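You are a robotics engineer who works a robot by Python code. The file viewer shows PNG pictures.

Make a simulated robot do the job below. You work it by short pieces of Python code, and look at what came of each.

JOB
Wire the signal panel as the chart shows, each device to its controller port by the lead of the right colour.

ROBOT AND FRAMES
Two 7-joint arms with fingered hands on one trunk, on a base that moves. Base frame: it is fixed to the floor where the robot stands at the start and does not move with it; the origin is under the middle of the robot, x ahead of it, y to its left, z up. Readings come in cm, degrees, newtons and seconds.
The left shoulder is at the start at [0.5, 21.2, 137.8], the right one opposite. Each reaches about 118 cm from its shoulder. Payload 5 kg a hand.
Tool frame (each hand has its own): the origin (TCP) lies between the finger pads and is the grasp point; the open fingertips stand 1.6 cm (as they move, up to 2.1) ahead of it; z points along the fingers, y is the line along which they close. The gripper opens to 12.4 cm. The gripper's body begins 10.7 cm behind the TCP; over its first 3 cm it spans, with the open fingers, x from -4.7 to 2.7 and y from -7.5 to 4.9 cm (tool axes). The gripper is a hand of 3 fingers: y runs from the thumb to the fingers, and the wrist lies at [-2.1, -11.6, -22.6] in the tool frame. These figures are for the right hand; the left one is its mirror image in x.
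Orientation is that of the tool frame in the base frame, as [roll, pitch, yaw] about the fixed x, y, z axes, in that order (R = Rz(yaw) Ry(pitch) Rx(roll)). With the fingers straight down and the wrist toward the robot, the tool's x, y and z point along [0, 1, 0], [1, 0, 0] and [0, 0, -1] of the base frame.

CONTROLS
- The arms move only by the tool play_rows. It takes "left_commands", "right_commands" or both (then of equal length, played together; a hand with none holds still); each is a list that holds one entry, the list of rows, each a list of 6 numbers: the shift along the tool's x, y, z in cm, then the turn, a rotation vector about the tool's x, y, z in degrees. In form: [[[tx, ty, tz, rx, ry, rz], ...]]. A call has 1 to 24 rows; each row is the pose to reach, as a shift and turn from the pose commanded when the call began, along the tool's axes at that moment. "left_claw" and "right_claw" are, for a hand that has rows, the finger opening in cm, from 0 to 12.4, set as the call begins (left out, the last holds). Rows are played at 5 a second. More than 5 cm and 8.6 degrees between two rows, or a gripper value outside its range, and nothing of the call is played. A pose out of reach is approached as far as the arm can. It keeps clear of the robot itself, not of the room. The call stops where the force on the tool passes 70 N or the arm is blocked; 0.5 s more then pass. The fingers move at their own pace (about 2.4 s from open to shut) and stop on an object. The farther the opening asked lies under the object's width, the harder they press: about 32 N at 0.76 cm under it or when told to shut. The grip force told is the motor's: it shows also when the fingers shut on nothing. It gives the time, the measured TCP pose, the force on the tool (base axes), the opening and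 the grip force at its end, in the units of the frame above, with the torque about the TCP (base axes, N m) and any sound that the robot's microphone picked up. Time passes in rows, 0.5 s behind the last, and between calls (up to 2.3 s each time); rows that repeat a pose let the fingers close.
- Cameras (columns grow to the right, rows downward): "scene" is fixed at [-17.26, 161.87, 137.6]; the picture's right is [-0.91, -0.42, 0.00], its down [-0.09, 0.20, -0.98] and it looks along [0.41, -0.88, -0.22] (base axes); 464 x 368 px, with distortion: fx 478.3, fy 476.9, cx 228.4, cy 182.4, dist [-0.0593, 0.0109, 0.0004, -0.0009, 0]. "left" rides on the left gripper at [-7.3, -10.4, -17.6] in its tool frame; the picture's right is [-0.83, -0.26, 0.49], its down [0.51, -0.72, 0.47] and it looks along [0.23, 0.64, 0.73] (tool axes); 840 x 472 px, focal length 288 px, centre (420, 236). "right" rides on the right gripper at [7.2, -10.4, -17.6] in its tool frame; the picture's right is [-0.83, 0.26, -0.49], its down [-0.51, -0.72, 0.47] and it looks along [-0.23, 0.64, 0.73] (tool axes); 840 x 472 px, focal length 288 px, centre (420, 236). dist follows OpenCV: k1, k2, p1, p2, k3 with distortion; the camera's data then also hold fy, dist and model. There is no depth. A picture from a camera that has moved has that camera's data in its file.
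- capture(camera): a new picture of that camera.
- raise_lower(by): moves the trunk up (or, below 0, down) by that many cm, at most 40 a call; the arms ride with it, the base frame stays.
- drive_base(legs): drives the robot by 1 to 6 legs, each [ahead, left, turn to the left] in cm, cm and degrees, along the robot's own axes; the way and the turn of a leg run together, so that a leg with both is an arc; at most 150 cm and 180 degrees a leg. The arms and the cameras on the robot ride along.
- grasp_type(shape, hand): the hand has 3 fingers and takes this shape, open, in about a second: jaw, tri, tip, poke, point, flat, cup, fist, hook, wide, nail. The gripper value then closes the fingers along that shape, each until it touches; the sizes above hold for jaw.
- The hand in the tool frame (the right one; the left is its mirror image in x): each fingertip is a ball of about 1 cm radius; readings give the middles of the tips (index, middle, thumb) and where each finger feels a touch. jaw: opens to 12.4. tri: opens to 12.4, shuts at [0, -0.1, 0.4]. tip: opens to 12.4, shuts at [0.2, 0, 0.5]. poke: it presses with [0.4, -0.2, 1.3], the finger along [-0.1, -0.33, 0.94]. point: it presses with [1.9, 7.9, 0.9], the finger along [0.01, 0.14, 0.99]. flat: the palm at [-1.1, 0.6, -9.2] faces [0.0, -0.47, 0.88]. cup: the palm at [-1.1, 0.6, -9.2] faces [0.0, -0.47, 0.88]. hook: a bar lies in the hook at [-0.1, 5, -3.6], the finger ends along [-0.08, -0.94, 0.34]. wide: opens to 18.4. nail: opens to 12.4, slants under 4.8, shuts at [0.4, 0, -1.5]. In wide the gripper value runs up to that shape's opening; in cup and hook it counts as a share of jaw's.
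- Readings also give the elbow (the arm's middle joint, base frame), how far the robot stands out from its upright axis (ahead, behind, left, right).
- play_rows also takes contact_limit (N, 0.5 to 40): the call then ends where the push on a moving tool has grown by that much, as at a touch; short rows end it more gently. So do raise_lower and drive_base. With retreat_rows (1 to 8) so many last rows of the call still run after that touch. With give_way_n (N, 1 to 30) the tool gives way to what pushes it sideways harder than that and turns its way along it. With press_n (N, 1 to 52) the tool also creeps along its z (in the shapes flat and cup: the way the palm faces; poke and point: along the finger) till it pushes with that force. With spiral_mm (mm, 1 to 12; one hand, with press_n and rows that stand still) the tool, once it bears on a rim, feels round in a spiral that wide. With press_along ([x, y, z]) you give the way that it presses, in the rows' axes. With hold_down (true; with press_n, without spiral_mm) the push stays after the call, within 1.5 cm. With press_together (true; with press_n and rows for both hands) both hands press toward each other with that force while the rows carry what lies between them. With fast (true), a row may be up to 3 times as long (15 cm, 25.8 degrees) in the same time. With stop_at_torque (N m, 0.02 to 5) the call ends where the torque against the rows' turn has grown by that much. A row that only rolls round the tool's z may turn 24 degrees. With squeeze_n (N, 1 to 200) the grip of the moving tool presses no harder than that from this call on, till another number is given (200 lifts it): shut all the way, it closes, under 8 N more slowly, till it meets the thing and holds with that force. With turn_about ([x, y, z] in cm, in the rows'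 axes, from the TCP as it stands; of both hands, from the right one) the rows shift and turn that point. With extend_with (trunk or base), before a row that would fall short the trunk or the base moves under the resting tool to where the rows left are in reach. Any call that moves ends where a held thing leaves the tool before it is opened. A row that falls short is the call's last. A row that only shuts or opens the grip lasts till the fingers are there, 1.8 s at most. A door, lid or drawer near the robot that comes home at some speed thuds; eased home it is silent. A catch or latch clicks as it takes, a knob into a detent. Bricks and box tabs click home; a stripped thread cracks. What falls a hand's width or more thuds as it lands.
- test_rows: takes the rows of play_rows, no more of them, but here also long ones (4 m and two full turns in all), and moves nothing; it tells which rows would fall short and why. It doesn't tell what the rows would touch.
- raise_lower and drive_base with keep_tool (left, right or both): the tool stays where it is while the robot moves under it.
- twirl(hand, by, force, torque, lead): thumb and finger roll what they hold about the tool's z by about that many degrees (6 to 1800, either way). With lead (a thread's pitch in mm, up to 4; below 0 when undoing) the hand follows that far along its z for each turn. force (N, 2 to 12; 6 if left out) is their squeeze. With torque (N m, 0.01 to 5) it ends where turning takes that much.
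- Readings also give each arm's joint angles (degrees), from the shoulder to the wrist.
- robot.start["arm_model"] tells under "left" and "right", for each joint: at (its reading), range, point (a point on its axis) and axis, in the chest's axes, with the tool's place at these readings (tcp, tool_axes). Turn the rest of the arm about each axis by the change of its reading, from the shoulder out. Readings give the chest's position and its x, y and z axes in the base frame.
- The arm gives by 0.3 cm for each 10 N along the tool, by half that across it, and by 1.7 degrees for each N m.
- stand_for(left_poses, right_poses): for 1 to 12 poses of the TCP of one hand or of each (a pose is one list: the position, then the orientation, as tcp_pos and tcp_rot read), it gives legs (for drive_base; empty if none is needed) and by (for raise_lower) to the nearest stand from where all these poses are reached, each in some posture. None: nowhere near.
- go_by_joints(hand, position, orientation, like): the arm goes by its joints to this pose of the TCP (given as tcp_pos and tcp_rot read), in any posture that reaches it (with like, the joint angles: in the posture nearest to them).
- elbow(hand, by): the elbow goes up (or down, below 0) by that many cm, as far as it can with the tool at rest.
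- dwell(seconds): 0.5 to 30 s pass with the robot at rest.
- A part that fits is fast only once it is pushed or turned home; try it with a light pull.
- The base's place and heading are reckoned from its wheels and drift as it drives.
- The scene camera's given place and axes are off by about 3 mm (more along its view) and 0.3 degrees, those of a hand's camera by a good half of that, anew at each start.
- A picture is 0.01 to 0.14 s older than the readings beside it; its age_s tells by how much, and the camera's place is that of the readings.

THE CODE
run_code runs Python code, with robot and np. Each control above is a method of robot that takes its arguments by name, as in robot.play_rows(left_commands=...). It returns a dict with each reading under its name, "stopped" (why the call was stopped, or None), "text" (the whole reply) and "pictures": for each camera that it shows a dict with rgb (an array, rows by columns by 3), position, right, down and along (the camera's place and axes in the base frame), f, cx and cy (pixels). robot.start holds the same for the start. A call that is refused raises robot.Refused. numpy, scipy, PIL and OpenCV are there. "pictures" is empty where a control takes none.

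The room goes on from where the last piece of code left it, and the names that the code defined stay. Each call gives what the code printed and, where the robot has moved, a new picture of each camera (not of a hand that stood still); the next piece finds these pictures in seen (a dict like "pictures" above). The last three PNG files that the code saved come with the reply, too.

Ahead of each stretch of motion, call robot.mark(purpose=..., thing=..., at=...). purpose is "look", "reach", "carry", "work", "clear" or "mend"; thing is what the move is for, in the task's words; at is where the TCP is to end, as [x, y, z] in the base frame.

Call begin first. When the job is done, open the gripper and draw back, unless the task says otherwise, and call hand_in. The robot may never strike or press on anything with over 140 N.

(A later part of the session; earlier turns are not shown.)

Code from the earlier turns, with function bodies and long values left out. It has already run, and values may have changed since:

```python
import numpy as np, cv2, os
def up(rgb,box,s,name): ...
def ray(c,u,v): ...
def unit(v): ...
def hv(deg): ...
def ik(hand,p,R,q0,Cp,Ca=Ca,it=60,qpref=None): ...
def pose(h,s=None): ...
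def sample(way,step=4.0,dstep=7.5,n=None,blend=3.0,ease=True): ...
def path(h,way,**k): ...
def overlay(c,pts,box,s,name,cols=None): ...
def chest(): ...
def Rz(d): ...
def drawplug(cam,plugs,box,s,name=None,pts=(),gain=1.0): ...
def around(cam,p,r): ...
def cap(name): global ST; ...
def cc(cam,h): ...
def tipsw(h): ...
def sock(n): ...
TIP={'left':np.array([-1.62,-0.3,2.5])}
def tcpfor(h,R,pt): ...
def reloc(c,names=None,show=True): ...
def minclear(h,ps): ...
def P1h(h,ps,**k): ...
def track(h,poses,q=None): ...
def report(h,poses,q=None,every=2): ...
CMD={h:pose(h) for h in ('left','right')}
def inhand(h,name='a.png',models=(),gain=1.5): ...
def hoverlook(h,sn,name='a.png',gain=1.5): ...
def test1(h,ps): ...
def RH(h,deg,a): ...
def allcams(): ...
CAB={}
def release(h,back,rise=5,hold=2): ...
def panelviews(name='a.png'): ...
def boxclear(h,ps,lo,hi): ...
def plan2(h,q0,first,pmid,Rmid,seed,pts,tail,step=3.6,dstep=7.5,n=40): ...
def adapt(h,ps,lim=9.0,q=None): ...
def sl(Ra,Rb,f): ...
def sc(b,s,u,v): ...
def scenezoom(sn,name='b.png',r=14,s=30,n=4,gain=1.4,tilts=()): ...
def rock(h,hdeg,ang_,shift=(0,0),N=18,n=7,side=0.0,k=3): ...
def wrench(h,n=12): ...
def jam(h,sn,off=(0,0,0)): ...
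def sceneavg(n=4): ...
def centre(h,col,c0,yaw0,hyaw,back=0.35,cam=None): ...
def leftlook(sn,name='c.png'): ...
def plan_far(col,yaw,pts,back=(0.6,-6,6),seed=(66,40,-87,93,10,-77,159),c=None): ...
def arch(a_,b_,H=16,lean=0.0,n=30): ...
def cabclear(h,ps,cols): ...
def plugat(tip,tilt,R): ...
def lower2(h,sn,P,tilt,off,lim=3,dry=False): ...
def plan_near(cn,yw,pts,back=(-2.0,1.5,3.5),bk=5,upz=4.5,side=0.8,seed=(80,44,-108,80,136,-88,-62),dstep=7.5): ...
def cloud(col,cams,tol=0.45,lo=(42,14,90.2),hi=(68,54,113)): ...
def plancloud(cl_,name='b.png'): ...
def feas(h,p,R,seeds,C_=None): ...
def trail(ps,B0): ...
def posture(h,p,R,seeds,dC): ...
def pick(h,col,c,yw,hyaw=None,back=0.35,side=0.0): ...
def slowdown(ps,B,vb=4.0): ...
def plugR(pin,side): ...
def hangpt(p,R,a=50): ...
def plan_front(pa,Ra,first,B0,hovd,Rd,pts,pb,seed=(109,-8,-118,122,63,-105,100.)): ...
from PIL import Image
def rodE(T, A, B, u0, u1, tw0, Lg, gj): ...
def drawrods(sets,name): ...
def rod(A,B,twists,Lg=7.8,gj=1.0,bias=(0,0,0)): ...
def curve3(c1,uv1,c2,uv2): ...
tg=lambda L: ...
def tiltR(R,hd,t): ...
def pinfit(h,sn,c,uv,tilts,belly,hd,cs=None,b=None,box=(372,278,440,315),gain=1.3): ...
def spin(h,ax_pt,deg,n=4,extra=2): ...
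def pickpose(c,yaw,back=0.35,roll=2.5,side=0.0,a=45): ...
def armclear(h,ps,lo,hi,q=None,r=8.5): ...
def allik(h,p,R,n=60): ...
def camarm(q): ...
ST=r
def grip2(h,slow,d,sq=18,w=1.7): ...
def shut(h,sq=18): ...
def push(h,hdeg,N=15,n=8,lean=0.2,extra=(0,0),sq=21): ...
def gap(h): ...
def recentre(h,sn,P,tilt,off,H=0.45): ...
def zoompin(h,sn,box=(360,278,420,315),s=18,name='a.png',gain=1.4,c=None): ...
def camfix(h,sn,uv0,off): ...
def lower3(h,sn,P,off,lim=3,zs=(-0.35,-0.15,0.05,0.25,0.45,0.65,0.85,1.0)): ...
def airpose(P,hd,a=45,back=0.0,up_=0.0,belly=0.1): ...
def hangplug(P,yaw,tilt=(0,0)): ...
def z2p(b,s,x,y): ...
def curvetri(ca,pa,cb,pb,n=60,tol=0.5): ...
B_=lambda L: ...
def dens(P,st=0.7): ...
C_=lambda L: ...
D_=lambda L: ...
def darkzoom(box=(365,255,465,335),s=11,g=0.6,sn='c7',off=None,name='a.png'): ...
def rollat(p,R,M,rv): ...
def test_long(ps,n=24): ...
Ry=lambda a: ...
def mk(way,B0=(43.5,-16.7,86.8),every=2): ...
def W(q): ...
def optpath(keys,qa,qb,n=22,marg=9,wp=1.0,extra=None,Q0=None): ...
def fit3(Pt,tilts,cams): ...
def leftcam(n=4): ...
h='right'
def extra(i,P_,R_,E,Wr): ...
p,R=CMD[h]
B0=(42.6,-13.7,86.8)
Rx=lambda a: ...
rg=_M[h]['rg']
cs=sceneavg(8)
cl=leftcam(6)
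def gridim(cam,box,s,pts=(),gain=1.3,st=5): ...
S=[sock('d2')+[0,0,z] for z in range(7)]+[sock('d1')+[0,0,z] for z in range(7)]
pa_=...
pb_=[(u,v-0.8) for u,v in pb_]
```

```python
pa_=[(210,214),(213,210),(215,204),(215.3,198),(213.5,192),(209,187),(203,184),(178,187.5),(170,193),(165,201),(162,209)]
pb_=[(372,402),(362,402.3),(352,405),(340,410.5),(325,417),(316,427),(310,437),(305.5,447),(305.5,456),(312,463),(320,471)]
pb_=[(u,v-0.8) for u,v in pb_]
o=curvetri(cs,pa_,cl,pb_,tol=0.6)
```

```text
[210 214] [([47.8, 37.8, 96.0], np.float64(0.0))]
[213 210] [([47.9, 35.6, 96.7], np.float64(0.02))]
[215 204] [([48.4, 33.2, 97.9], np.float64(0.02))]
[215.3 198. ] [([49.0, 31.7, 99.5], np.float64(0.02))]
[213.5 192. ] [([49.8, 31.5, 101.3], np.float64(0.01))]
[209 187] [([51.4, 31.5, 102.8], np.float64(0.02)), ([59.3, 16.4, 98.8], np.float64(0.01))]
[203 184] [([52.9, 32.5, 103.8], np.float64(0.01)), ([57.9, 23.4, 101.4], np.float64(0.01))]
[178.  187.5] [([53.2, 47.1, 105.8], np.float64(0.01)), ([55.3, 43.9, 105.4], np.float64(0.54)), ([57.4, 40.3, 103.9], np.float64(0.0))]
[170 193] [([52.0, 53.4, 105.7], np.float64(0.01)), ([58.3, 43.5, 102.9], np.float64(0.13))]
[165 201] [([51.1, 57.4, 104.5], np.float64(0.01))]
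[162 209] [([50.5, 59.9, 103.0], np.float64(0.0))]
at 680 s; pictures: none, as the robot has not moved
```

```python
CAB['orange']=np.array([(47.7,39.1,94.5),(47.8,37.8,96),(47.9,35.6,96.7),(48.4,33.2,97.9),(49,31.7,99.5),(49.8,31.5,101.3),(51.4,31.5,102.8),(52.9,32.5,103.8),(55,36,104.3),(57.4,40.3,103.9),(58.3,43.5,102.9),(59.5,45.5,100),(60,46.5,97)])
CAB['redloop']=np.array([(47.7,50.5,94),(47.8,50.2,95),(48.4,50,96),(49.3,49.6,95.1),(49.7,49.2,94.1),(50.1,48.2,92.8),(50.3,47.3,91.6),(49.8,45,90.6)])
p,R=CMD[h]
Rt=Rz(10)@Ry(-10)@R; top=np.array([42.3,-17.3,130.5])
ps1=sample([CMD[h],(p+[-0.1,0,2.0],R),(np.array([72,-13.3,107.]),sl(R,Rt,0.3)),(np.array([53.5,-15.8,128.3]),sl(R,Rt,0.8)),(top,Rt)],step=3.6,dstep=7,blend=4)
ps1=[(p+[0,0,0.6],R)]+ps1; ps1=slowdown(ps1,trail(ps1,B0),2.2)
tr=track(h,ps1); B=trail(ps1,B0)
for i,t in enumerate(tr):
    if i%3==0 or i==len(tr)-1: print(i,t['ok'],np.round(ps1[i][0]),np.round(t['q']),round(t['dq']),'E',np.round(t['E']),'B',np.round(B[i]))
print(len(ps1),test_long(ps1)); qt=tr[-1]['q']
Rd=tiltR(RH(h,101,36),101,7); TIP[h]=np.array([2.45,-0.35,2.55])
pb=tcpfor(h,Rd,sock('d2')+[-5.0,-1.0,6.0]); hovd=tcpfor(h,Rd,sock('d2')+[-0.6,0,4.8]); C,A=chest()
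qb,ok=ik(h,pb,Rd,np.array([14,3,-48,124,-52,-100,5.]),C,A); print(ok,qb,pb,hovd)
def extra(i,P_,R_,E,Wr):
    H=hangpt(P_,R_,45)[0]; return np.r_[max(0,-20-H[1])*2,max(0,H[0]-42.5)]
keys=[top,(42,-14.5,118),(44.5,-5,106),(45,6,101),(43,20,100),(41.3,32,99.5),(41.3,41,99.5),pb]
Q,T=optpath(keys,qt,qb,n=22,extra=extra,marg=11,wp=0.6)
way=[W(q)[:2] for q in Q]; way[0]=(top,Rt)
CMD0=CMD[h]; CMD[h]=(top,Rt)
ps2=adapt(h,sample(way+[(hovd,Rd)],step=3.6,dstep=7.8,blend=1.5),12,qt); CMD[h]=CMD0
tr=track(h,ps2,qt); pin_t=np.array([np.cos(np.radians(45)),0,np.sin(np.radians(45))])
for i,t in enumerate(tr):
    if i%2==0 or not t['ok'] or i==len(tr)-1: print(i,t['ok'],np.round(ps2[i][0]),np.round(t['q']),round(t['dq']),'E',np.round(t['E']),'pin',np.round(ps2[i][1]@pin_t,1),'hang',np.round(hangpt(*ps2[i],45)[0]))
print(len(ps2),minclear(h,ps2)); print(cabclear(h,ps2,['orange','redloop'])); print(min(armclear(h,ps2,(38.85,-20,82),(93,150,86.2),qt)),min(boxclear(h,ps2[:-4],(46.5,19,90),(50,51.3,98))))
```

```text
0 True [ 85. -12.  88.] [ 39.  14.   8.  63. -23. -51.  99.] 1 E [ 24.   8. 101.] B [ 43. -14.  87.]
3 True [ 81. -13.  95.] [ 34.  16.   9.  78. -17. -60.  93.] 6 E [21.  7. 99.] B [ 43. -14.  87.]
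6 True [ 75. -13. 103.] [ 29.  18.  12.  94. -10. -70.  88.] 5 E [17.  5. 98.] B [ 43. -14.  87.]
9 True [ 69. -14. 111.] [ 26.  21.  16. 108.  -4. -79.  83.] 4 E [15.  3. 98.] B [ 43. -14.  87.]
12 True [ 62. -15. 119.] [ 25.  24.  22. 118.   3. -87.  80.] 3 E [13. -0. 98.] B [ 43. -14.  87.]
15 True [ 56. -15. 125.] [ 26.  28.  28. 126.  11. -95.  77.] 2 E [ 13.  -3. 100.] B [ 48. -17.  87.]
18 True [ 50. -16. 129.] [  25.   29.   35.  131.   17. -101.   75.] 3 E [ 12.  -5. 100.] B [ 43. -18.  90.]
21 True [ 44. -17. 130.] [  22.   29.   45.  137.   25. -104.   72.] 3 E [  9.  -5. 100.] B [ 37. -19.  91.]
22 True [ 42. -17. 130.] [  21.   29.   47.  138.   26. -105.   71.] 2 E [  9.  -5. 100.] B [ 35. -19.  92.]
23 every row is in reach
right fingertips at the last pose, as now bent (base frame): [[43.8, -18.4, 130.6], [36.7, -18.4, 133.6], [42.9, -15.8, 130.7]]
True [  17.45   -3.04  -57.36  115.01  -63.7  -106.82   -0.4 ] [42.51 46.16 99.5 ] [46.91 47.16 98.3 ]
0 True [ 43. -17. 129.] [  20.   29.   47.  136.   29. -105.   68.] 3 E [ 8. -5. 99.] pin [0.9 0.3 0.1] hang [ 36. -19. 129.]
2 True [ 43. -16. 124.] [  15.   30.   48.  133.   36. -102.   57.] 6 E [ 5. -5. 99.] pin [ 0.9  0.5 -0. ] hang [ 36. -20. 124.]
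4 True [ 42. -14. 118.] [  9.  30.  45. 133.  39. -99.  47.] 5 E [ 0. -5. 98.] pin [ 0.8  0.6 -0.2] hang [ 37. -19. 119.]
6 True [ 43. -11. 113.] [  4.  32.  37. 133.  35. -96.  39.] 5 E [-3. -6. 98.] pin [ 0.6  0.7 -0.4] hang [ 39. -16. 114.]
8 True [ 45.  -7. 107.] [  3.  35.  24. 133.  26. -96.  37.] 7 E [ -3.  -8. 100.] pin [ 0.5  0.6 -0.6] hang [ 41. -12. 109.]
10 True [ 46.  -1. 103.] [   7.   38.    6.  133.   13. -102.   38.] 10 E [  0.  -9. 101.] pin [ 0.3  0.5 -0.8] hang [ 42.  -7. 105.]
12 True [ 45.   5. 101.] [  15.   38.  -14.  133.    0. -112.   37.] 9 E [  5.  -8. 101.] pin [ 0.2  0.4 -0.9] hang [ 43.  -0. 103.]
13 False [ 45.   9. 101.] [  18.   35.  -21.  133.   -6. -115.   34.] 8 E [  8.  -6. 100.] pin [ 0.2  0.3 -0.9] hang [ 42.   3. 102.]
14 False [ 44.  12. 100.] [  15.   22.  -18.  133.  -23. -115.   17.] 17 E [ 7.  4. 94.] pin [ 0.1  0.3 -1. ] hang [ 42.   6. 102.]
15 False [ 44.  14. 100.] [  15.   18.  -21.  133.  -30. -115.   12.] 8 E [ 6.  8. 93.] pin [ 0.1  0.2 -1. ] hang [ 42.   9. 102.]
16 True [ 43.  18. 100.] [  15.   15.  -27.  133.  -36. -115.    9.] 6 E [ 6. 10. 92.] pin [ 0.1  0.2 -1. ] hang [ 42.  12. 102.]
18 True [ 42.  25. 100.] [  16.   13.  -38.  131.  -44. -115.    6.] 5 E [ 7. 12. 92.] pin [ 0.1  0.1 -1. ] hang [ 41.  19. 102.]
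20 True [ 42.  32. 100.] [  17.   10.  -47.  129.  -50. -114.    5.] 5 E [ 8. 15. 92.] pin [ 0.1  0.  -1. ] hang [ 41.  26. 101.]
22 True [42. 38. 99.] [  19.    6.  -55.  124.  -55. -113.    4.] 4 E [ 9. 19. 92.] pin [ 0.1 -0.  -1. ] hang [ 41.  33. 101.]
24 True [43. 45. 99.] [  22.    1.  -61.  116.  -58. -113.    3.] 4 E [11. 23. 93.] pin [ 0.1 -0.1 -1. ] hang [ 42.  40. 101.]
26 True [47. 47. 98.] [  25.   -1.  -59.  109.  -56. -109.    5.] 2 E [13. 25. 93.] pin [ 0.1 -0.1 -1. ] hang [ 47.  42. 100.]
27 {'chart': (24.6, 11, 26), 'wall': (39.8, 11, 26), 'panel': (6.5, 0, 26), 'table': (10.5, 0, 26)}
[52.8, 51.3, 49.7, 47.9, 46.0, 43.8, 41.5, 39.0, 36.3, 31.2, 25.9, 21.1, 17.2, 14.7, 13.6, 11.9, 8.6, 5.6, 3.5, 2.3, 2.4, 3.7, 3.9, 5.1, 4.7, 2.6, 2.3]
15.0 0.9
at 680 s; pictures: scene
```

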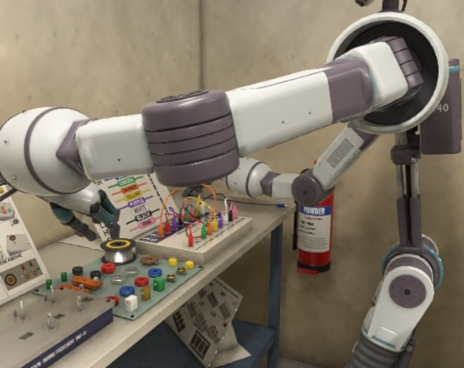

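```python
robot.mark(purpose='carry',thing='blue lead plug to WATER socket',at=[float(x) for x in hovd])
r=P1h(h,ps1); print(gap(h),r[h+'_fingertips'])
ims=[]
for i in range(3):
    c_,r_=cap('scene'); ims.append(cv2.resize(np.asarray(c_['rgb'])[70:250,250:340],None,fx=4,fy=4,interpolation=cv2.INTER_CUBIC))
Image.fromarray(np.hstack(ims)).save('b.png'); tc=inhand(h,'a.png',gain=1.3)
```

```text
right err [0.57 0.23 0.04] 0.59
t 686.1 stopped: None
right p [42.87, -17.07, 130.54] rot [-177.3, -54.4, 11.3] F [0.3, -0.3, 0.2] w 1.1 g 8.0 q [22.5, 29.0, 45.4, 137.3, 25.0, -106.0, 70.6] elb [9.8, -4.96, 99.76]
  | right_touch: [[0.35, 0.84, 0.55], -, [0.21, -0.54, 0.43]]
  | right joints allow a turn about the tool's z of: [70.0, -260.0]
  | stops so far: 1
0.9319106398388066 [[0.32, 1.39, 0.54], [-1.13, -0.31, -7.09], [0.16, -1.53, 0.33]]
at 687 s; pictures: scene, right, b.png, a.png
```

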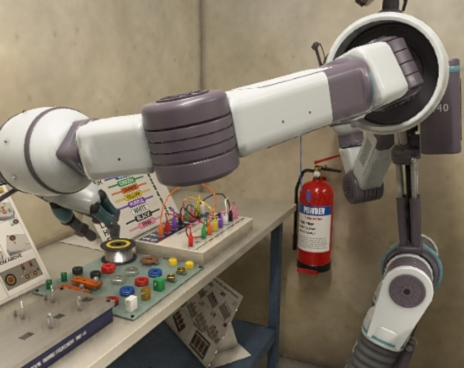

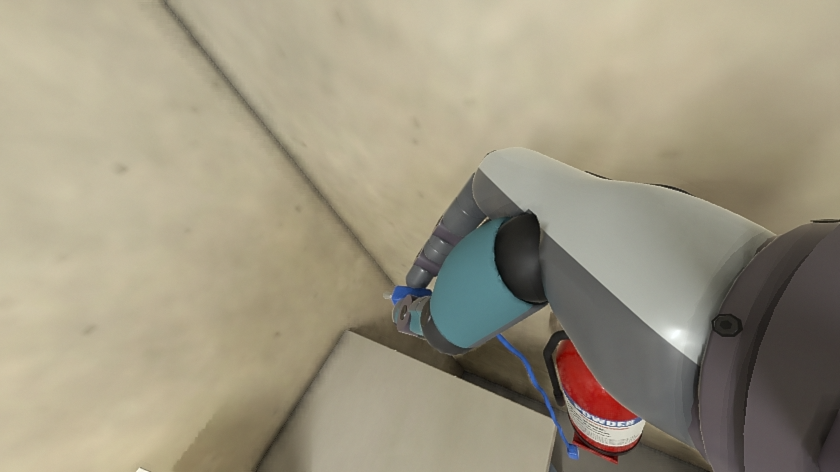

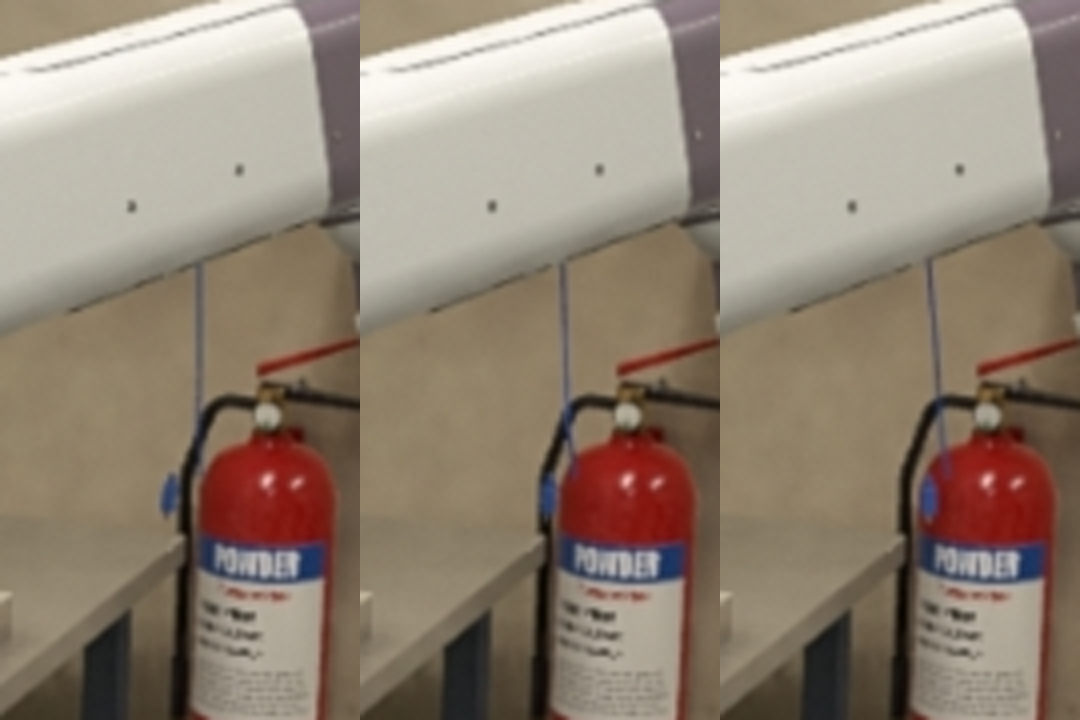

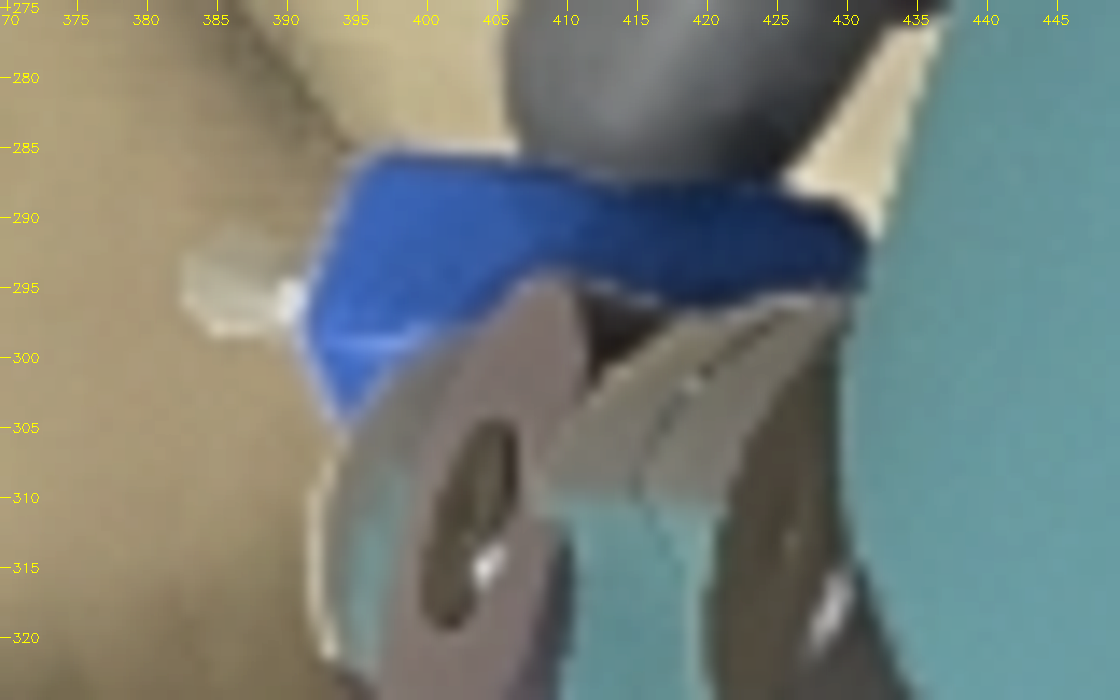

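```python
CMD[h]=(top,Rt)
print(test1(h,ps2[:12]))
cs=cap('scene')[0]; up(cs['rgb'],(250,130,340,260),5,'c.png')
r=P1h(h,ps2[:12]); print(gap(h),r[h+'_fingertips'])
cs=cap('scene')[0]; up(cs['rgb'],(220,130,340,320),5,'b.png'); tc=inhand(h,'a.png',gain=1.3)
print(test1(h,ps2[12:])); tr=report(h,ps2[12:],every=2)
```

```text
every row is in reach
right err [0.29 0.09 0.29] 0.7
t 692.8 stopped: None
right p [45.91, 2.05, 102.17] rot [177.4, 13.4, 63.1] F [0.4, 0.3, -1.2] w 0.7 g 8.7 q [12.5, 38.8, -5.4, 133.0, 6.8, -107.8, 37.7] elb [3.87, -9.2, 101.0]
  | right_touch: [[0.19, 0.74, 0.42], -, [0.16, -0.74, 0.39]]
  | right joints allow a turn about the tool's z of: [110.0, -250.0]
  | stops so far: 1
0.8942183746220671 [[0.34, 1.41, 0.58], [-1.13, -0.31, -7.09], [0.09, -1.47, 0.44]]
every row is in reach
0 ok [ 45.   5. 101.] [  15.   38.  -14.  134.    1. -112.   37.] dq 9 E [  6.  -8. 101.] W [ 36.  15. 123.]
1 FAIL [ 45.   9. 101.] [  19.   35.  -21.  133.   -7. -115.   33.] dq 7 E [  8.  -6. 100.] W [ 36.  20. 122.]
2 FAIL [ 44.  12. 100.] [  15.   21.  -18.  133.  -24. -115.   16.] dq 17 E [ 7.  4. 94.] W [ 36.  24. 121.]
3 FAIL [ 44.  14. 100.] [  15.   17.  -21.  133.  -31. -115.   11.] dq 7 E [ 6.  8. 93.] W [ 35.  28. 120.]
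4 ok [ 43.  18. 100.] [  15.   15.  -27.  133.  -37. -115.    8.] dq 6 E [ 6. 10. 92.] W [ 34.  32. 119.]
6 ok [ 42.  25. 100.] [  16.   12.  -38.  131.  -45. -115.    6.] dq 5 E [ 7. 13. 92.] W [ 31.  39. 118.]
8 ok [ 42.  32. 100.] [  17.    9.  -47.  129.  -51. -114.    5.] dq 5 E [ 8. 15. 92.] W [ 28.  46. 116.]
10 ok [42. 38. 99.] [  19.    6.  -55.  124.  -55. -113.    4.] dq 4 E [ 9. 19. 92.] W [ 27.  52. 115.]
12 ok [43. 45. 99.] [  22.    1.  -61.  116.  -58. -112.    3.] dq 4 E [11. 23. 92.] W [ 26.  59. 113.]
14 ok [47. 47. 98.] [  25.   -2.  -59.  109.  -56. -109.    5.] dq 2 E [13. 25. 93.] W [ 31.  61. 112.]
{'chart': (24.6, 11, 14), 'wall': (39.8, 11, 14), 'panel': (6.5, 0, 14), 'table': (10.5, 0, 14)}
at 693 s; pictures: scene, right, c.png, b.png, a.png
```

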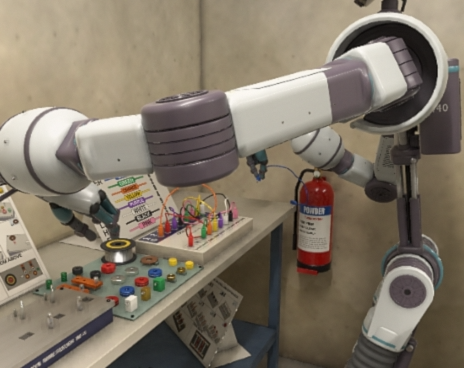

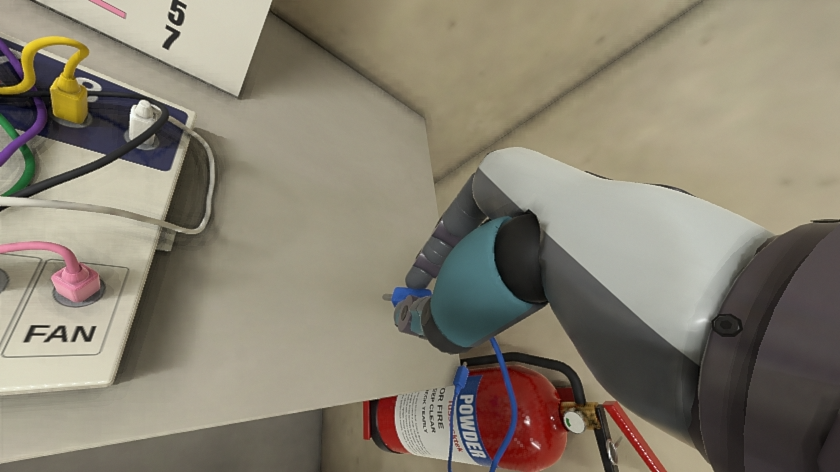

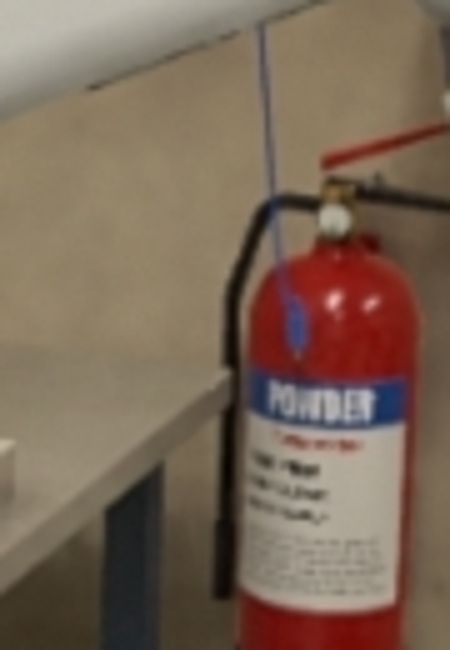

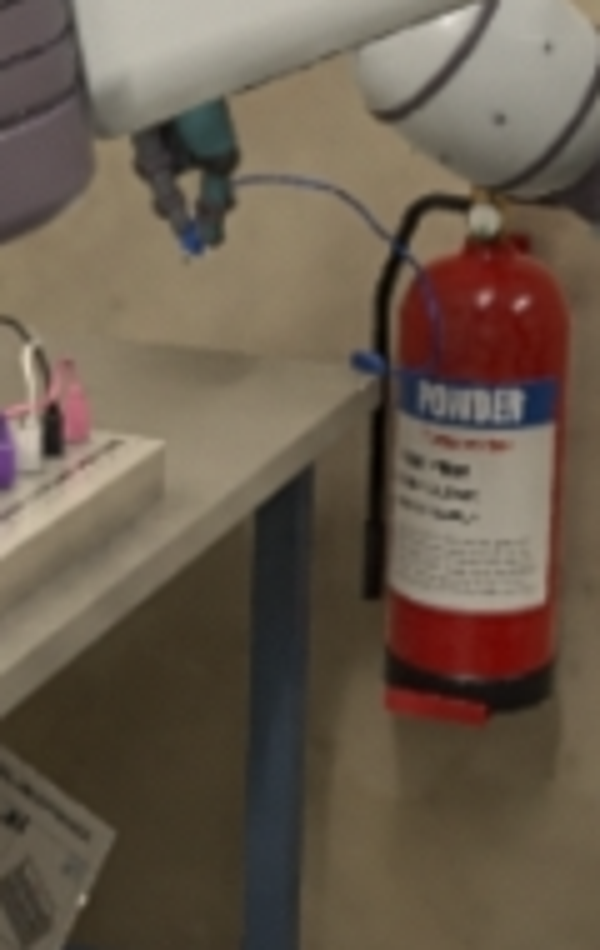

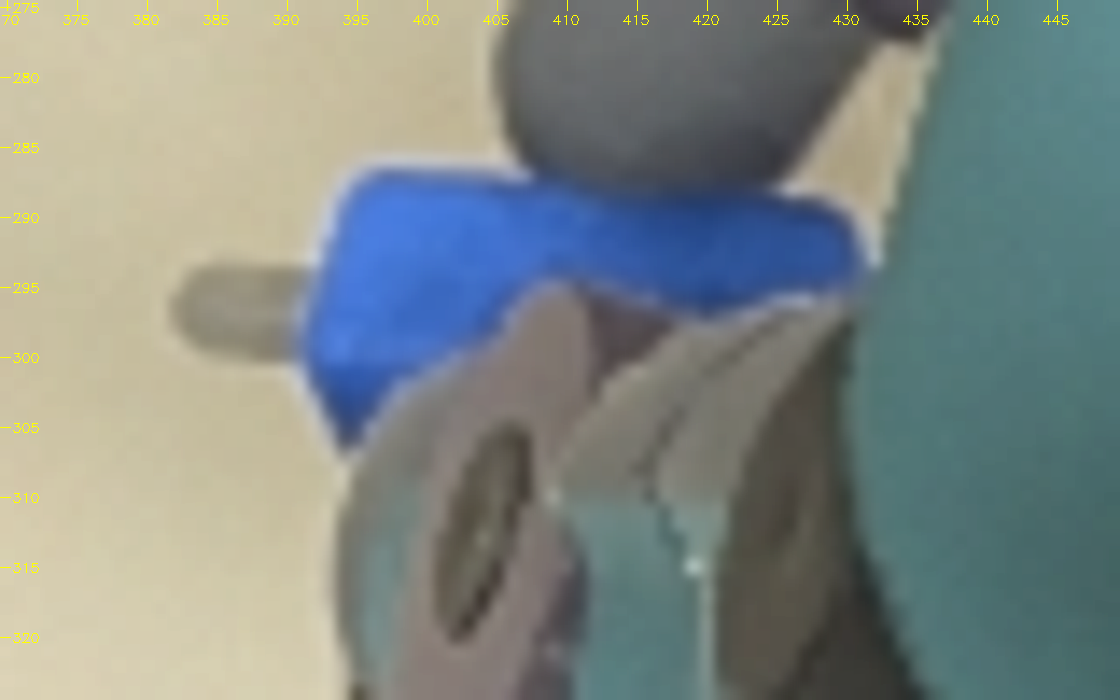

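```python
p,R=CMD[h]; qn=np.array(ST[h+'_joint angles']); C,A=chest()
qb,ok=ik(h,pb,Rd,np.array([14,3,-48,124,-52,-100,5.]),C,A)
Q,T=optpath([p,(44,10,102),(42.3,20,101),(41.0,32,100),(41.2,41,99.8),pb],qn,qb,n=12,marg=15,wp=0.6)
way=[W(q)[:2] for q in Q]; way[0]=(p,R)
ps=adapt(h,sample(way,step=2.6,dstep=7.5,blend=1.5),12); tr=report(h,ps,every=2); t_=test1(h,ps); print(len(ps),t_)
print(cabclear(h,ps,['orange','redloop'])); print(boxclear(h,ps,(46.5,19,90),(50,51.3,97)))
print([np.round(hangpt(*x,45)[0]).tolist() for x in ps[::3]])
```

```text
0 ok [ 47.   2. 102.] [  13.   39.   -9.  133.    3. -107.   38.] dq 4 E [  4.  -9. 101.] W [ 36.  12. 123.]
2 ok [49.  4. 99.] [  15.   40.  -23.  130.  -15. -104.   37.] dq 9 E [  5.  -9. 101.] W [ 37.  18. 117.]
4 ok [ 47.   8. 100.] [  19.   39.  -38.  129.  -33. -110.   33.] dq 9 E [  8.  -8. 101.] W [ 35.  25. 113.]
6 ok [ 45.  12. 101.] [  22.   35.  -48.  129.  -49. -115.   24.] dq 8 E [ 9. -5. 99.] W [ 32.  32. 110.]
8 ok [ 43.  17. 101.] [  21.   29.  -54.  127.  -63. -115.   13.] dq 6 E [ 9. -0. 97.] W [ 29.  37. 108.]
10 ok [ 42.  22. 101.] [  22.   26.  -60.  124.  -69. -115.    7.] dq 3 E [10.  3. 96.] W [ 27.  42. 105.]
12 ok [ 41.  27. 100.] [  23.   22.  -64.  122.  -71. -114.    4.] dq 2 E [10.  6. 95.] W [ 25.  46. 105.]
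14 ok [ 41.  32. 100.] [  23.   17.  -66.  122.  -69. -113.    3.] dq 2 E [11.  9. 94.] W [ 24.  50. 106.]
16 ok [ 41.  37. 100.] [  23.   12.  -67.  121.  -66. -112.    4.] dq 3 E [11. 14. 93.] W [ 23.  53. 108.]
18 ok [ 42.  42. 100.] [  23.    6.  -65.  118.  -62. -112.    4.] dq 3 E [12. 19. 93.] W [ 24.  57. 111.]
20 ok [43. 46. 99.] [  24.    0.  -63.  115.  -58. -114.    4.] dq 2 E [12. 23. 93.] W [ 26.  60. 113.]
{'chart': (25.7, 8, 3), 'wall': (38.4, 11, 2), 'panel': (8.0, 0, 19), 'table': (10.3, 23, 10)}
21 every row is in reach
[19.1, 15.4, 12.0, 10.0, 9.1, 9.5, 10.1, 8.3, 6.7, 4.8, 4.0, 3.6, 3.4, 3.7, 4.0, 4.4, 4.5, 4.6, 5.6, 5.0, 4.3]
[14.7, 12.9, 10.5, 8.6, 7.1, 6.5, 6.5, 5.7, 4.5, 3.8, 3.7, 3.5, 3.4, 3.3, 3.2, 3.1, 2.9, 2.6, 2.1, 1.8, 1.6]
[[44.0, -3.0, 103.0], [45.0, 1.0, 101.0], [41.0, 8.0, 103.0], [37.0, 17.0, 103.0], [37.0, 24.0, 102.0], [38.0, 30.0, 102.0], [41.0, 37.0, 101.0]]
at 693 s; pictures: scene
```

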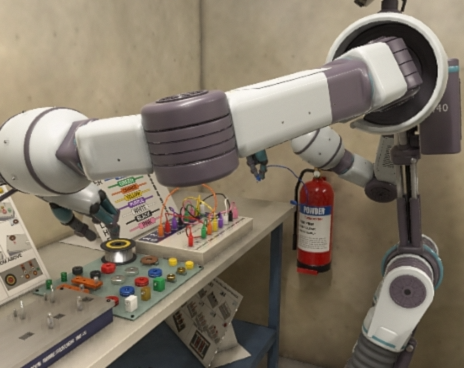

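```python
Q,T=optpath([p,(44.5,10,101.5),(42.5,20,100.5),(41.2,32,100),(41.3,41,99.8),pb],qn,qb,n=12,marg=10.5,wp=0.9)
way=[W(q)[:2] for q in Q]; way[0]=(p,R)
ps=sample(way,step=2.5,dstep=7.5,blend=1.5); tr=report(h,ps,every=3); t_=test1(h,ps); print(len(ps),t_)
cl_=cabclear(h,ps,['orange','redloop']); bc=boxclear(h,ps,(46.5,19,90),(50,51.3,97)); print(cl_); print(bc)
if t_.startswith('every') and min(cl_)>1.5 and min(bc)>1 and max(x[0][0] for x in ps)<46.5:
    r=P1h(h,ps); print(gap(h),r[h+'_fingertips'])
    cs=cap('scene')[0]; up(cs['rgb'],(160,150,320,350),5,'b.png'); tc=inhand(h,'c.png',gain=1.3)
    cam,c=hoverlook(h,'d2',gain=1.2)
```

```text
0 ok [ 46.   3. 102.] [  13.   39.   -9.  134.    3. -107.   37.] dq 4 E [  4.  -9. 101.] W [ 36.  12. 123.]
3 ok [ 46.   9. 101.] [  19.   39.  -33.  134.  -22. -112.   33.] dq 8 E [  7.  -8. 101.] W [ 34.  24. 117.]
6 ok [ 43.  16. 101.] [  19.   29.  -43.  132.  -44. -115.   18.] dq 7 E [ 8. -0. 96.] W [ 31.  34. 114.]
9 ok [ 42.  23. 100.] [  19.   21.  -51.  129.  -56. -115.    9.] dq 3 E [ 9.  6. 94.] W [ 28.  41. 112.]
12 ok [ 41.  30. 100.] [  21.   15.  -57.  126.  -60. -115.    6.] dq 2 E [10. 11. 93.] W [ 26.  48. 111.]
15 ok [ 41.  38. 100.] [  22.    9.  -61.  122.  -60. -114.    4.] dq 2 E [11. 16. 92.] W [ 25.  53. 112.]
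18 ok [ 42.  45. 100.] [  24.    2.  -63.  116.  -58. -114.    4.] dq 3 E [12. 22. 93.] W [ 26.  59. 113.]
19 ok [43. 46. 99.] [  24.    1.  -63.  115.  -58. -114.    4.] dq 1 E [12. 23. 93.] W [ 26.  60. 113.]
{'chart': (27.5, 8, 2), 'wall': (40.2, 11, 1), 'panel': (8.0, 0, 19), 'table': (11.7, 0, 18)}
20 every row is in reach
[19.4, 16.4, 13.9, 12.5, 12.4, 10.9, 9.0, 6.9, 5.2, 4.1, 3.5, 3.0, 3.2, 3.8, 4.1, 4.4, 4.6, 5.8, 5.0, 4.3]
[14.5, 12.5, 10.5, 8.6, 7.3, 6.1, 4.3, 3.0, 2.8, 2.8, 2.8, 2.8, 2.9, 2.9, 2.9, 2.7, 2.5, 2.2, 1.8, 1.6]
at 693 s; pictures: scene
```

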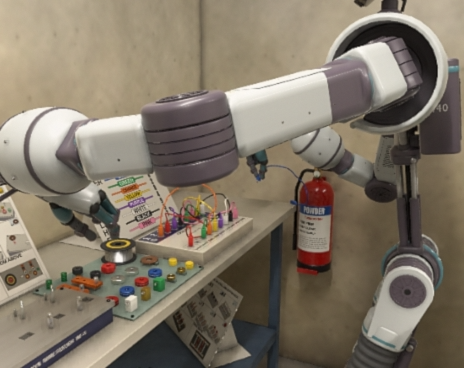

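```python
print(max(x[0][0] for x in ps))
r=P1h(h,ps); print(gap(h),r[h+'_fingertips'])
cs=cap('scene')[0]; up(cs['rgb'],(160,150,320,350),5,'b.png'); tc=inhand(h,'c.png',gain=1.3)
cl=leftcam(); Image.fromarray(gridim(cl,(320,340,420,440),9,[sock('d2')+[0,0,z] for z in range(7)],1.3,10)).save('a.png')
```

```text
46.60029975684408
right err [-0.14 -0.04 -0.26] 0.33
t 697.8 stopped: None
right p [42.36, 46.12, 99.23] rot [167.8, 53.2, 91.2] F [-0.3, 0.5, -0.1] w 1.09 g 8.8 q [19.0, -1.8, -59.0, 115.1, -62.3, -108.7, 1.2] elb [8.47, 25.5, 92.21]
  | right_touch: [[0.35, 0.71, 0.55], -, [0.15, -0.72, 0.36]]
  | right joints allow a turn about the tool's z of: [70.0, -70.0]
  | stops so far: 1
0.9445203344517759 [[0.32, 1.45, 0.46], [-1.13, -0.31, -7.09], [0.14, -1.48, 0.23]]
at 698 s; pictures: scene, right, b.png, c.png, a.png
```

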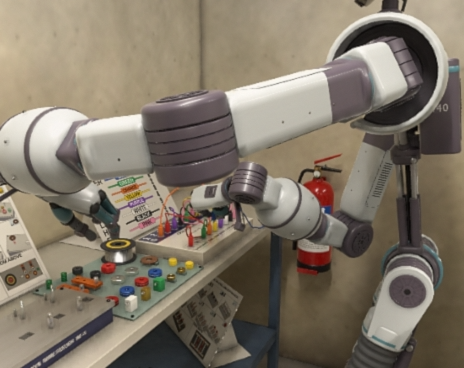

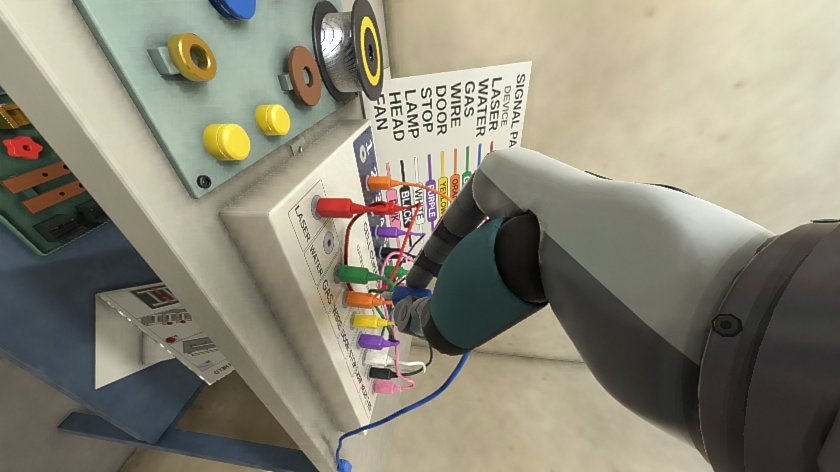

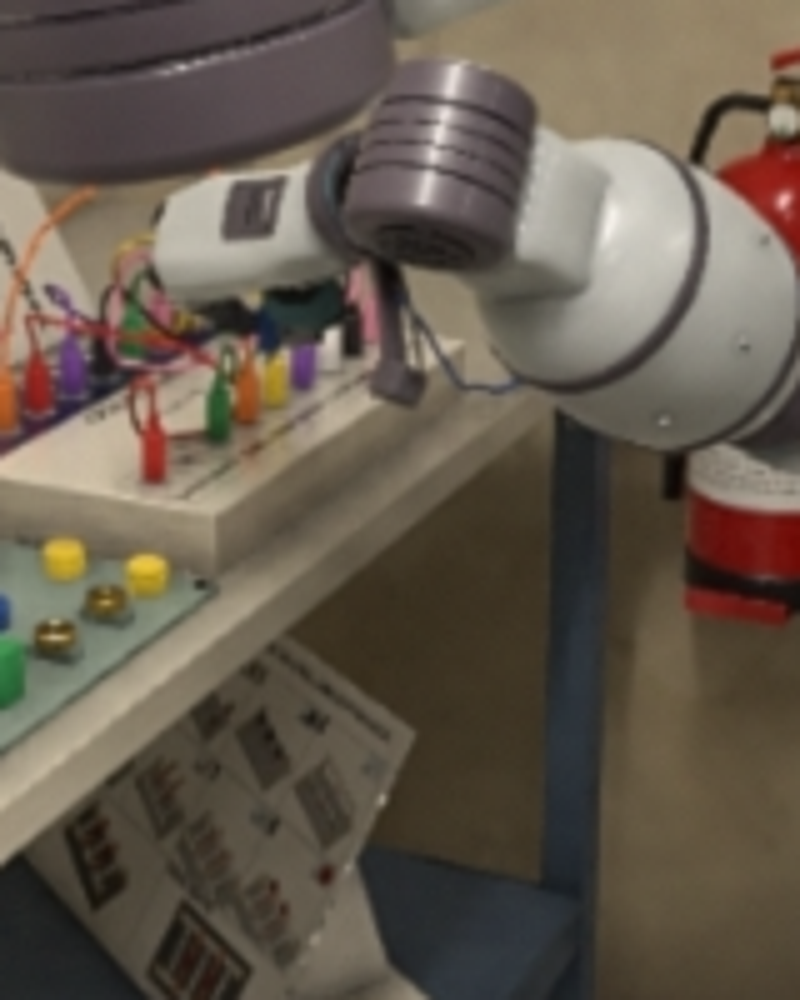

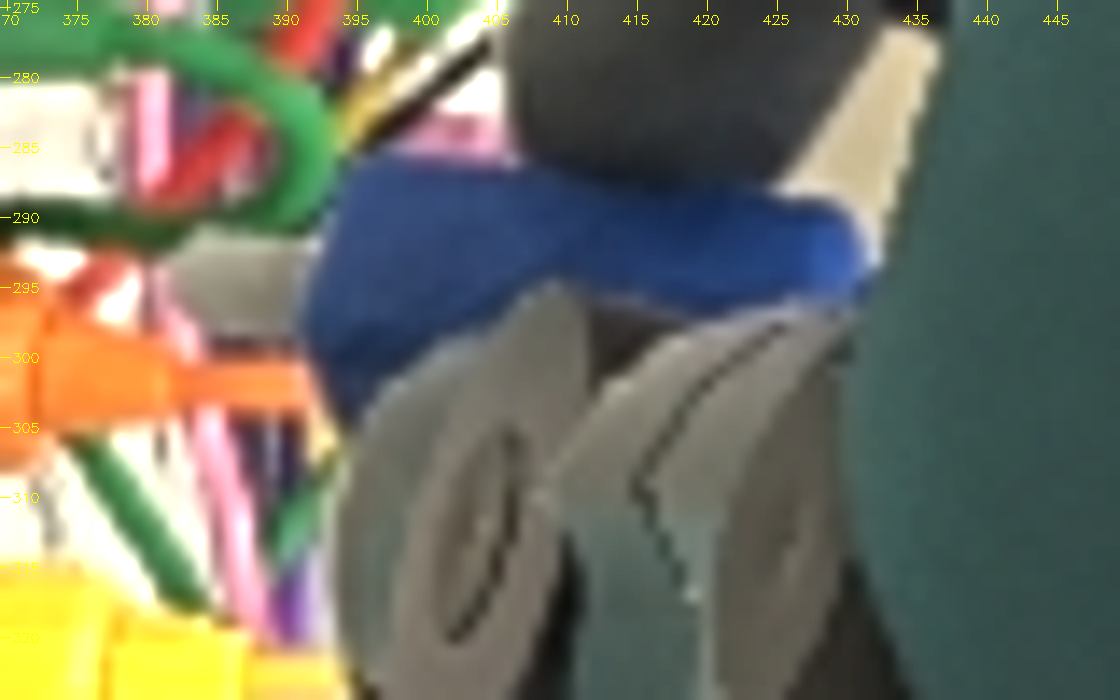

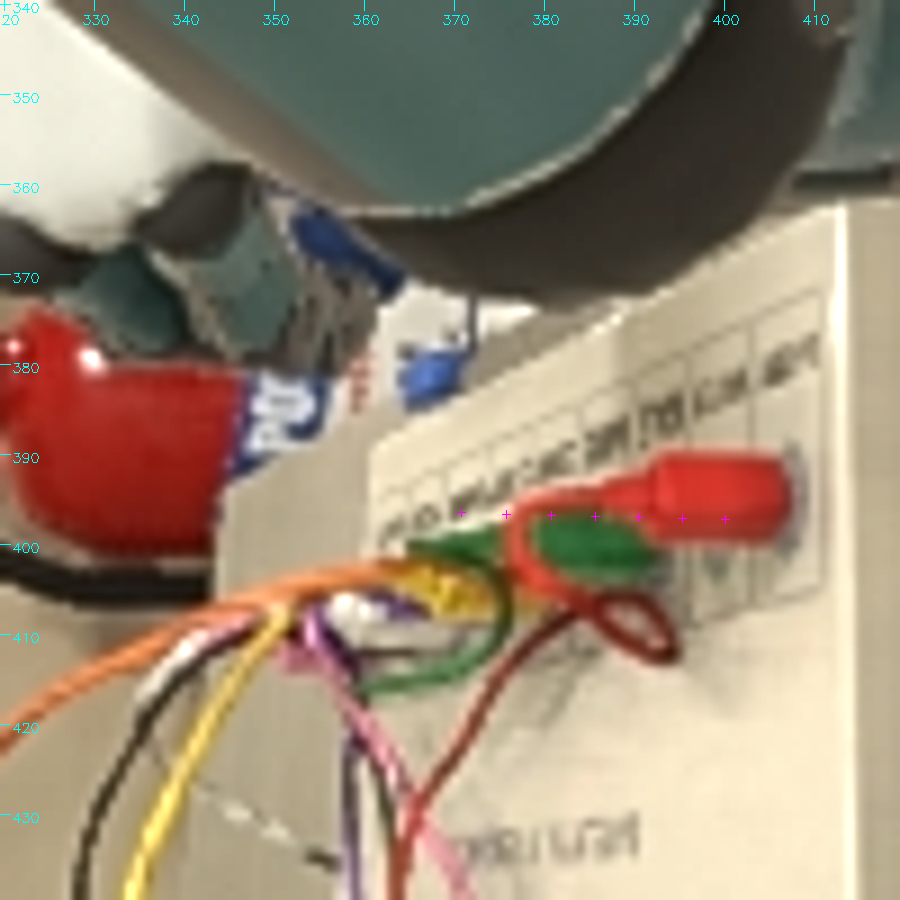

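```python
cam=cap(h)[0]; c0=cc(cam,h); c=reloc(c0); off=c['position']-c0['position']
p,R=pose(h); print(R@pin_t)
cs=sceneavg(6); t=np.array(tipsw(h)); m=(t[0]+t[2])/2+off; print(m)
o,d=ray(c,381.0,294.6); ims=[];ims2=[];ims3=[]
for tl_,be in [((-6,-8),0.55),((-2,-2),0.55),((-8,3),0.55),((2,-10),0.55)]:
    ax=unit(np.array([np.tan(np.radians(tl_[0])),np.tan(np.radians(tl_[1])),1.])); mm=m-be*hv(101)
    x=np.linalg.lstsq(np.column_stack([d,ax]),mm-o,rcond=None)[0]; Pt=o+d*x[0]; print(tl_,be,'pin',Pt-sock('d2'),'len %.2f'%x[1],'miss',Pt+ax*x[1]-mm,'TIP',R.T@(Pt-off-p))
    mods=[plugat(Pt,tl_,R)]; ims.append(drawplug(c,mods,(372,278,440,312),10,None,gain=1.3))
    ims2.append(drawplug(cs,mods,around(cs,Pt+[0,0,2],11),16,None,gain=1.5)); ims3.append(drawplug(cl,mods,around(cl,Pt+[0,0,2],22),8,None,gain=1.5))
Image.fromarray(np.vstack([np.hstack(ims[:2]),np.hstack(ims[2:])])).save('a.png'); Image.fromarray(np.vstack([np.hstack(ims2),np.hstack(ims3)])).save('b.png')
```

```text
reloc [('c1', [-0.09, -0.42]), ('d2', [-0.09, -0.41])] [ 0.07  0.35 -0.01  0.03 -0.02  0.09] 0.03924238119174106
[ 0.15 -0.13 -0.98]
[42.5  46.34 98.83]
(-6, -8) 0.55 pin [-5.21 -0.7   6.29] len 2.51 miss [-0.37 -0.29 -0.08] TIP [ 1.98 -0.43  2.21]
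(-2, -2) 0.55 pin [-5.14 -0.78  6.26] len 2.58 miss [-0.13 -0.11 -0.01] TIP [ 1.96 -0.38  2.31]
(-8, 3) 0.55 pin [-4.91 -1.05  6.15] len 2.70 miss [-0.18 -0.15 -0.02] TIP [ 1.88 -0.22  2.63]
(2, -10) 0.55 pin [-5.39 -0.5   6.36] len 2.49 miss [-0.2  -0.17 -0.02] TIP [ 2.05 -0.56  1.97]
at 698 s; pictures: a.png, b.png
```

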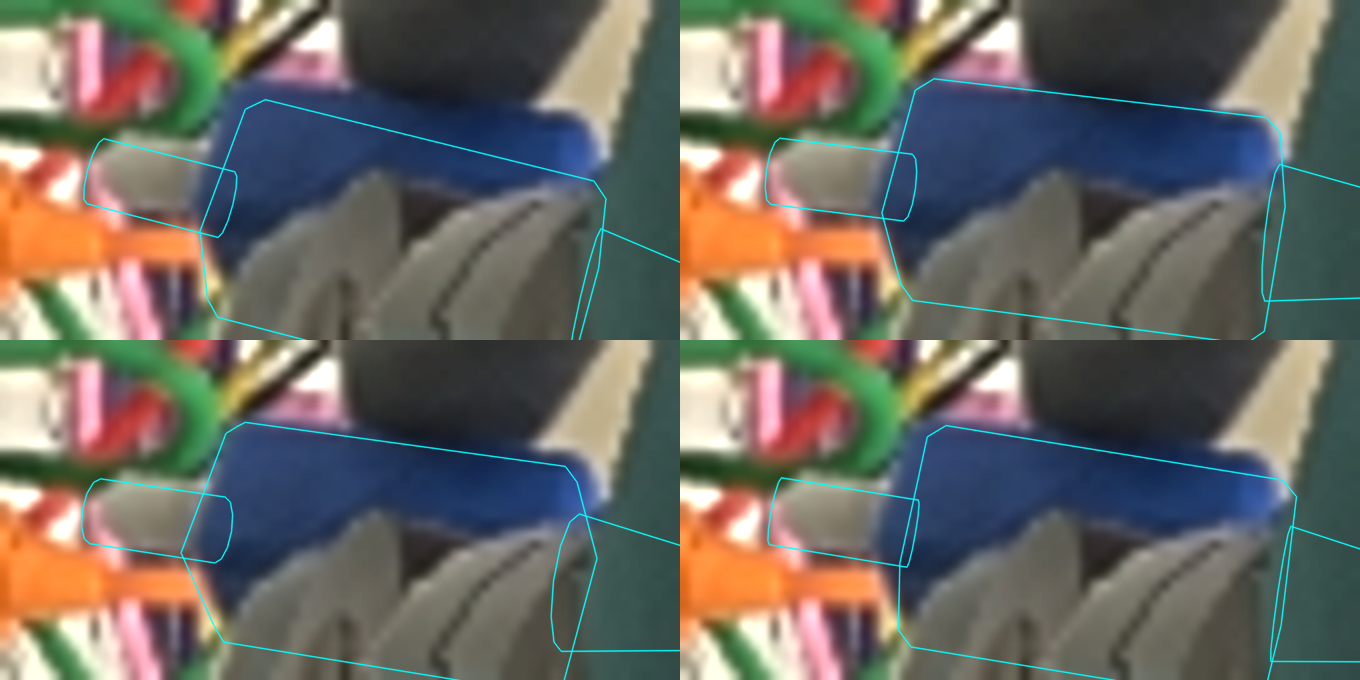

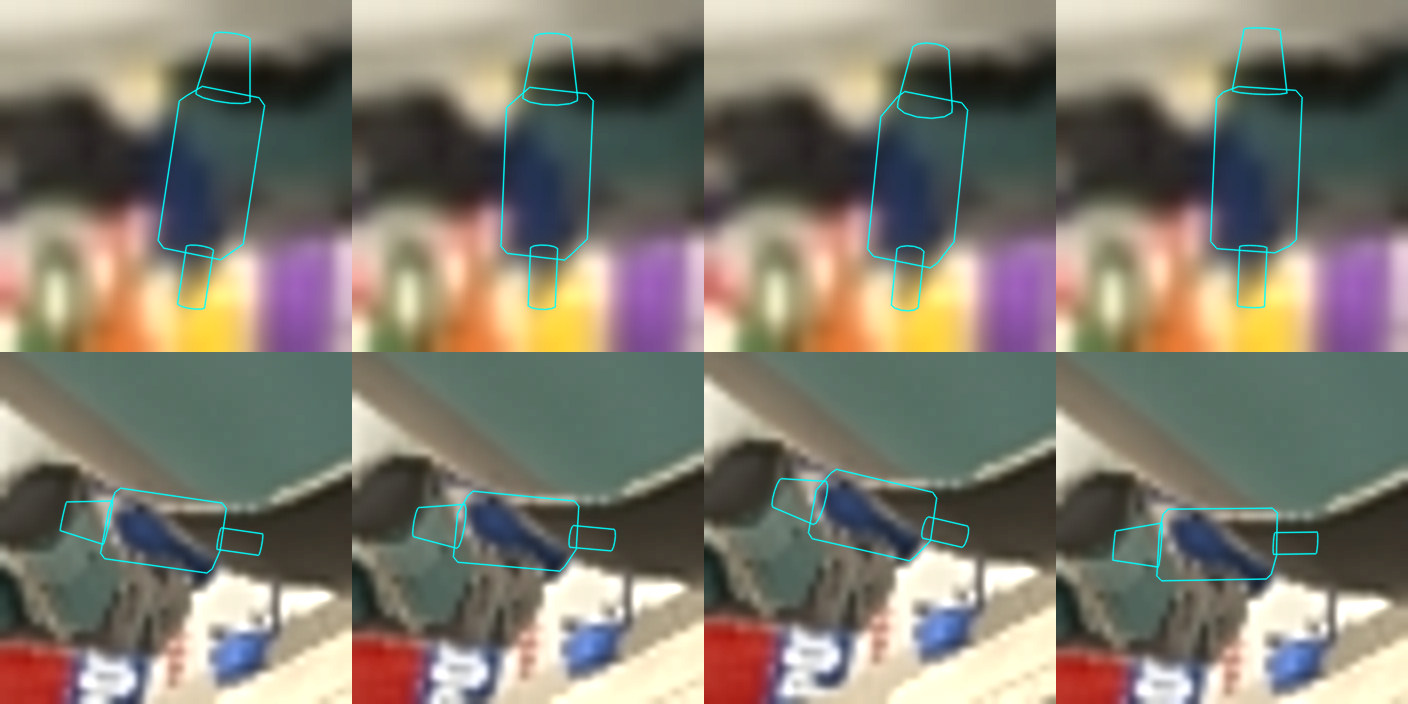

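```python
Pt=sock('d2')+np.array([-5.05,-0.9,6.2]); TIP[h]=R.T@(Pt-off-p); print(TIP[h]); R2=CMD[h][1]
ps=path(h,[(tcpfor(h,R2,sock('d2')+np.array(q)-off),R2) for q in [(-1.2,-0.1,5.4),(-0.35,0,4.0),(-0.15,0,2.2),(0,0,0.95)]],step=1.3,blend=0.8); print(len(ps),test1(h,ps),minclear(h,ps),cabclear(h,ps,['redloop']))
r=P1h(h,ps); print(gap(h),r[h+'_torque'])
c0=zoompin(h,'d2',box=(358,274,428,314),s=15,gain=1.4,name='c.png'); c=reloc(c0); off=c['position']-c0['position']
im=overlay(c,[sock('d1')+[0,0,z] for z in range(6)]+[sock('d2')+[0,0,z] for z in range(6)],(335,205,465,325),8,None); Image.fromarray((255*(im/255.)**0.8).astype(np.uint8)).save('a.png')
cl=leftcam(); cs=sceneavg(4); Image.fromarray(np.hstack([np.clip(overlay(cl,[sock('d2')+[0,0,z] for z in range(6)],(355,375,415,425),11,None)*1.3,0,255).astype(np.uint8),np.clip(overlay(cs,[sock('d2')+[0,0,z] for z in range(6)],(172,205,222,255),11,None)*1.4,0,255).astype(np.uint8)])).save('b.png')
```

```text
[ 1.93 -0.32  2.45]
8 every row is in reach {'chart': (22.2, 11, 7), 'wall': (39.3, 11, 7), 'panel': (2.2, 0, 7), 'table': (6.1, 0, 7)} [3.8, 3.0, 2.5, 2.1, 1.5, 0.8, 0.1, -0.1]
right err [ 0.09 -0.02  0.02] 0.14
t 699.9 stopped: None
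right p [47.5, 47.0, 94.0] rot [167.8, 53.1, 91.1] F [2.3, -0.8, 1.3] w 1.11 g 17.8 q [21.8, -1.2, -57.6, 105.3, -57.0, -104.1, 9.0] elb [10.74, 24.73, 92.67]
  | right_touch: [[0.18, 0.81, 0.53], -, [0.08, -0.62, 0.3]]
  | right joints allow a turn about the tool's z of: [80.0, -80.0]
  | stops so far: 1
0.8354188403126623 [0.06, -0.01, -0.02]
reloc [('c1', [0.14, -0.44]), ('d2', [0.06, -0.49])] [ 0.06  0.3  -0.06  0.04 -0.01  0.07] 0.04646298254829162
at 700 s; pictures: scene, right, c.png, a.png, b.png
```

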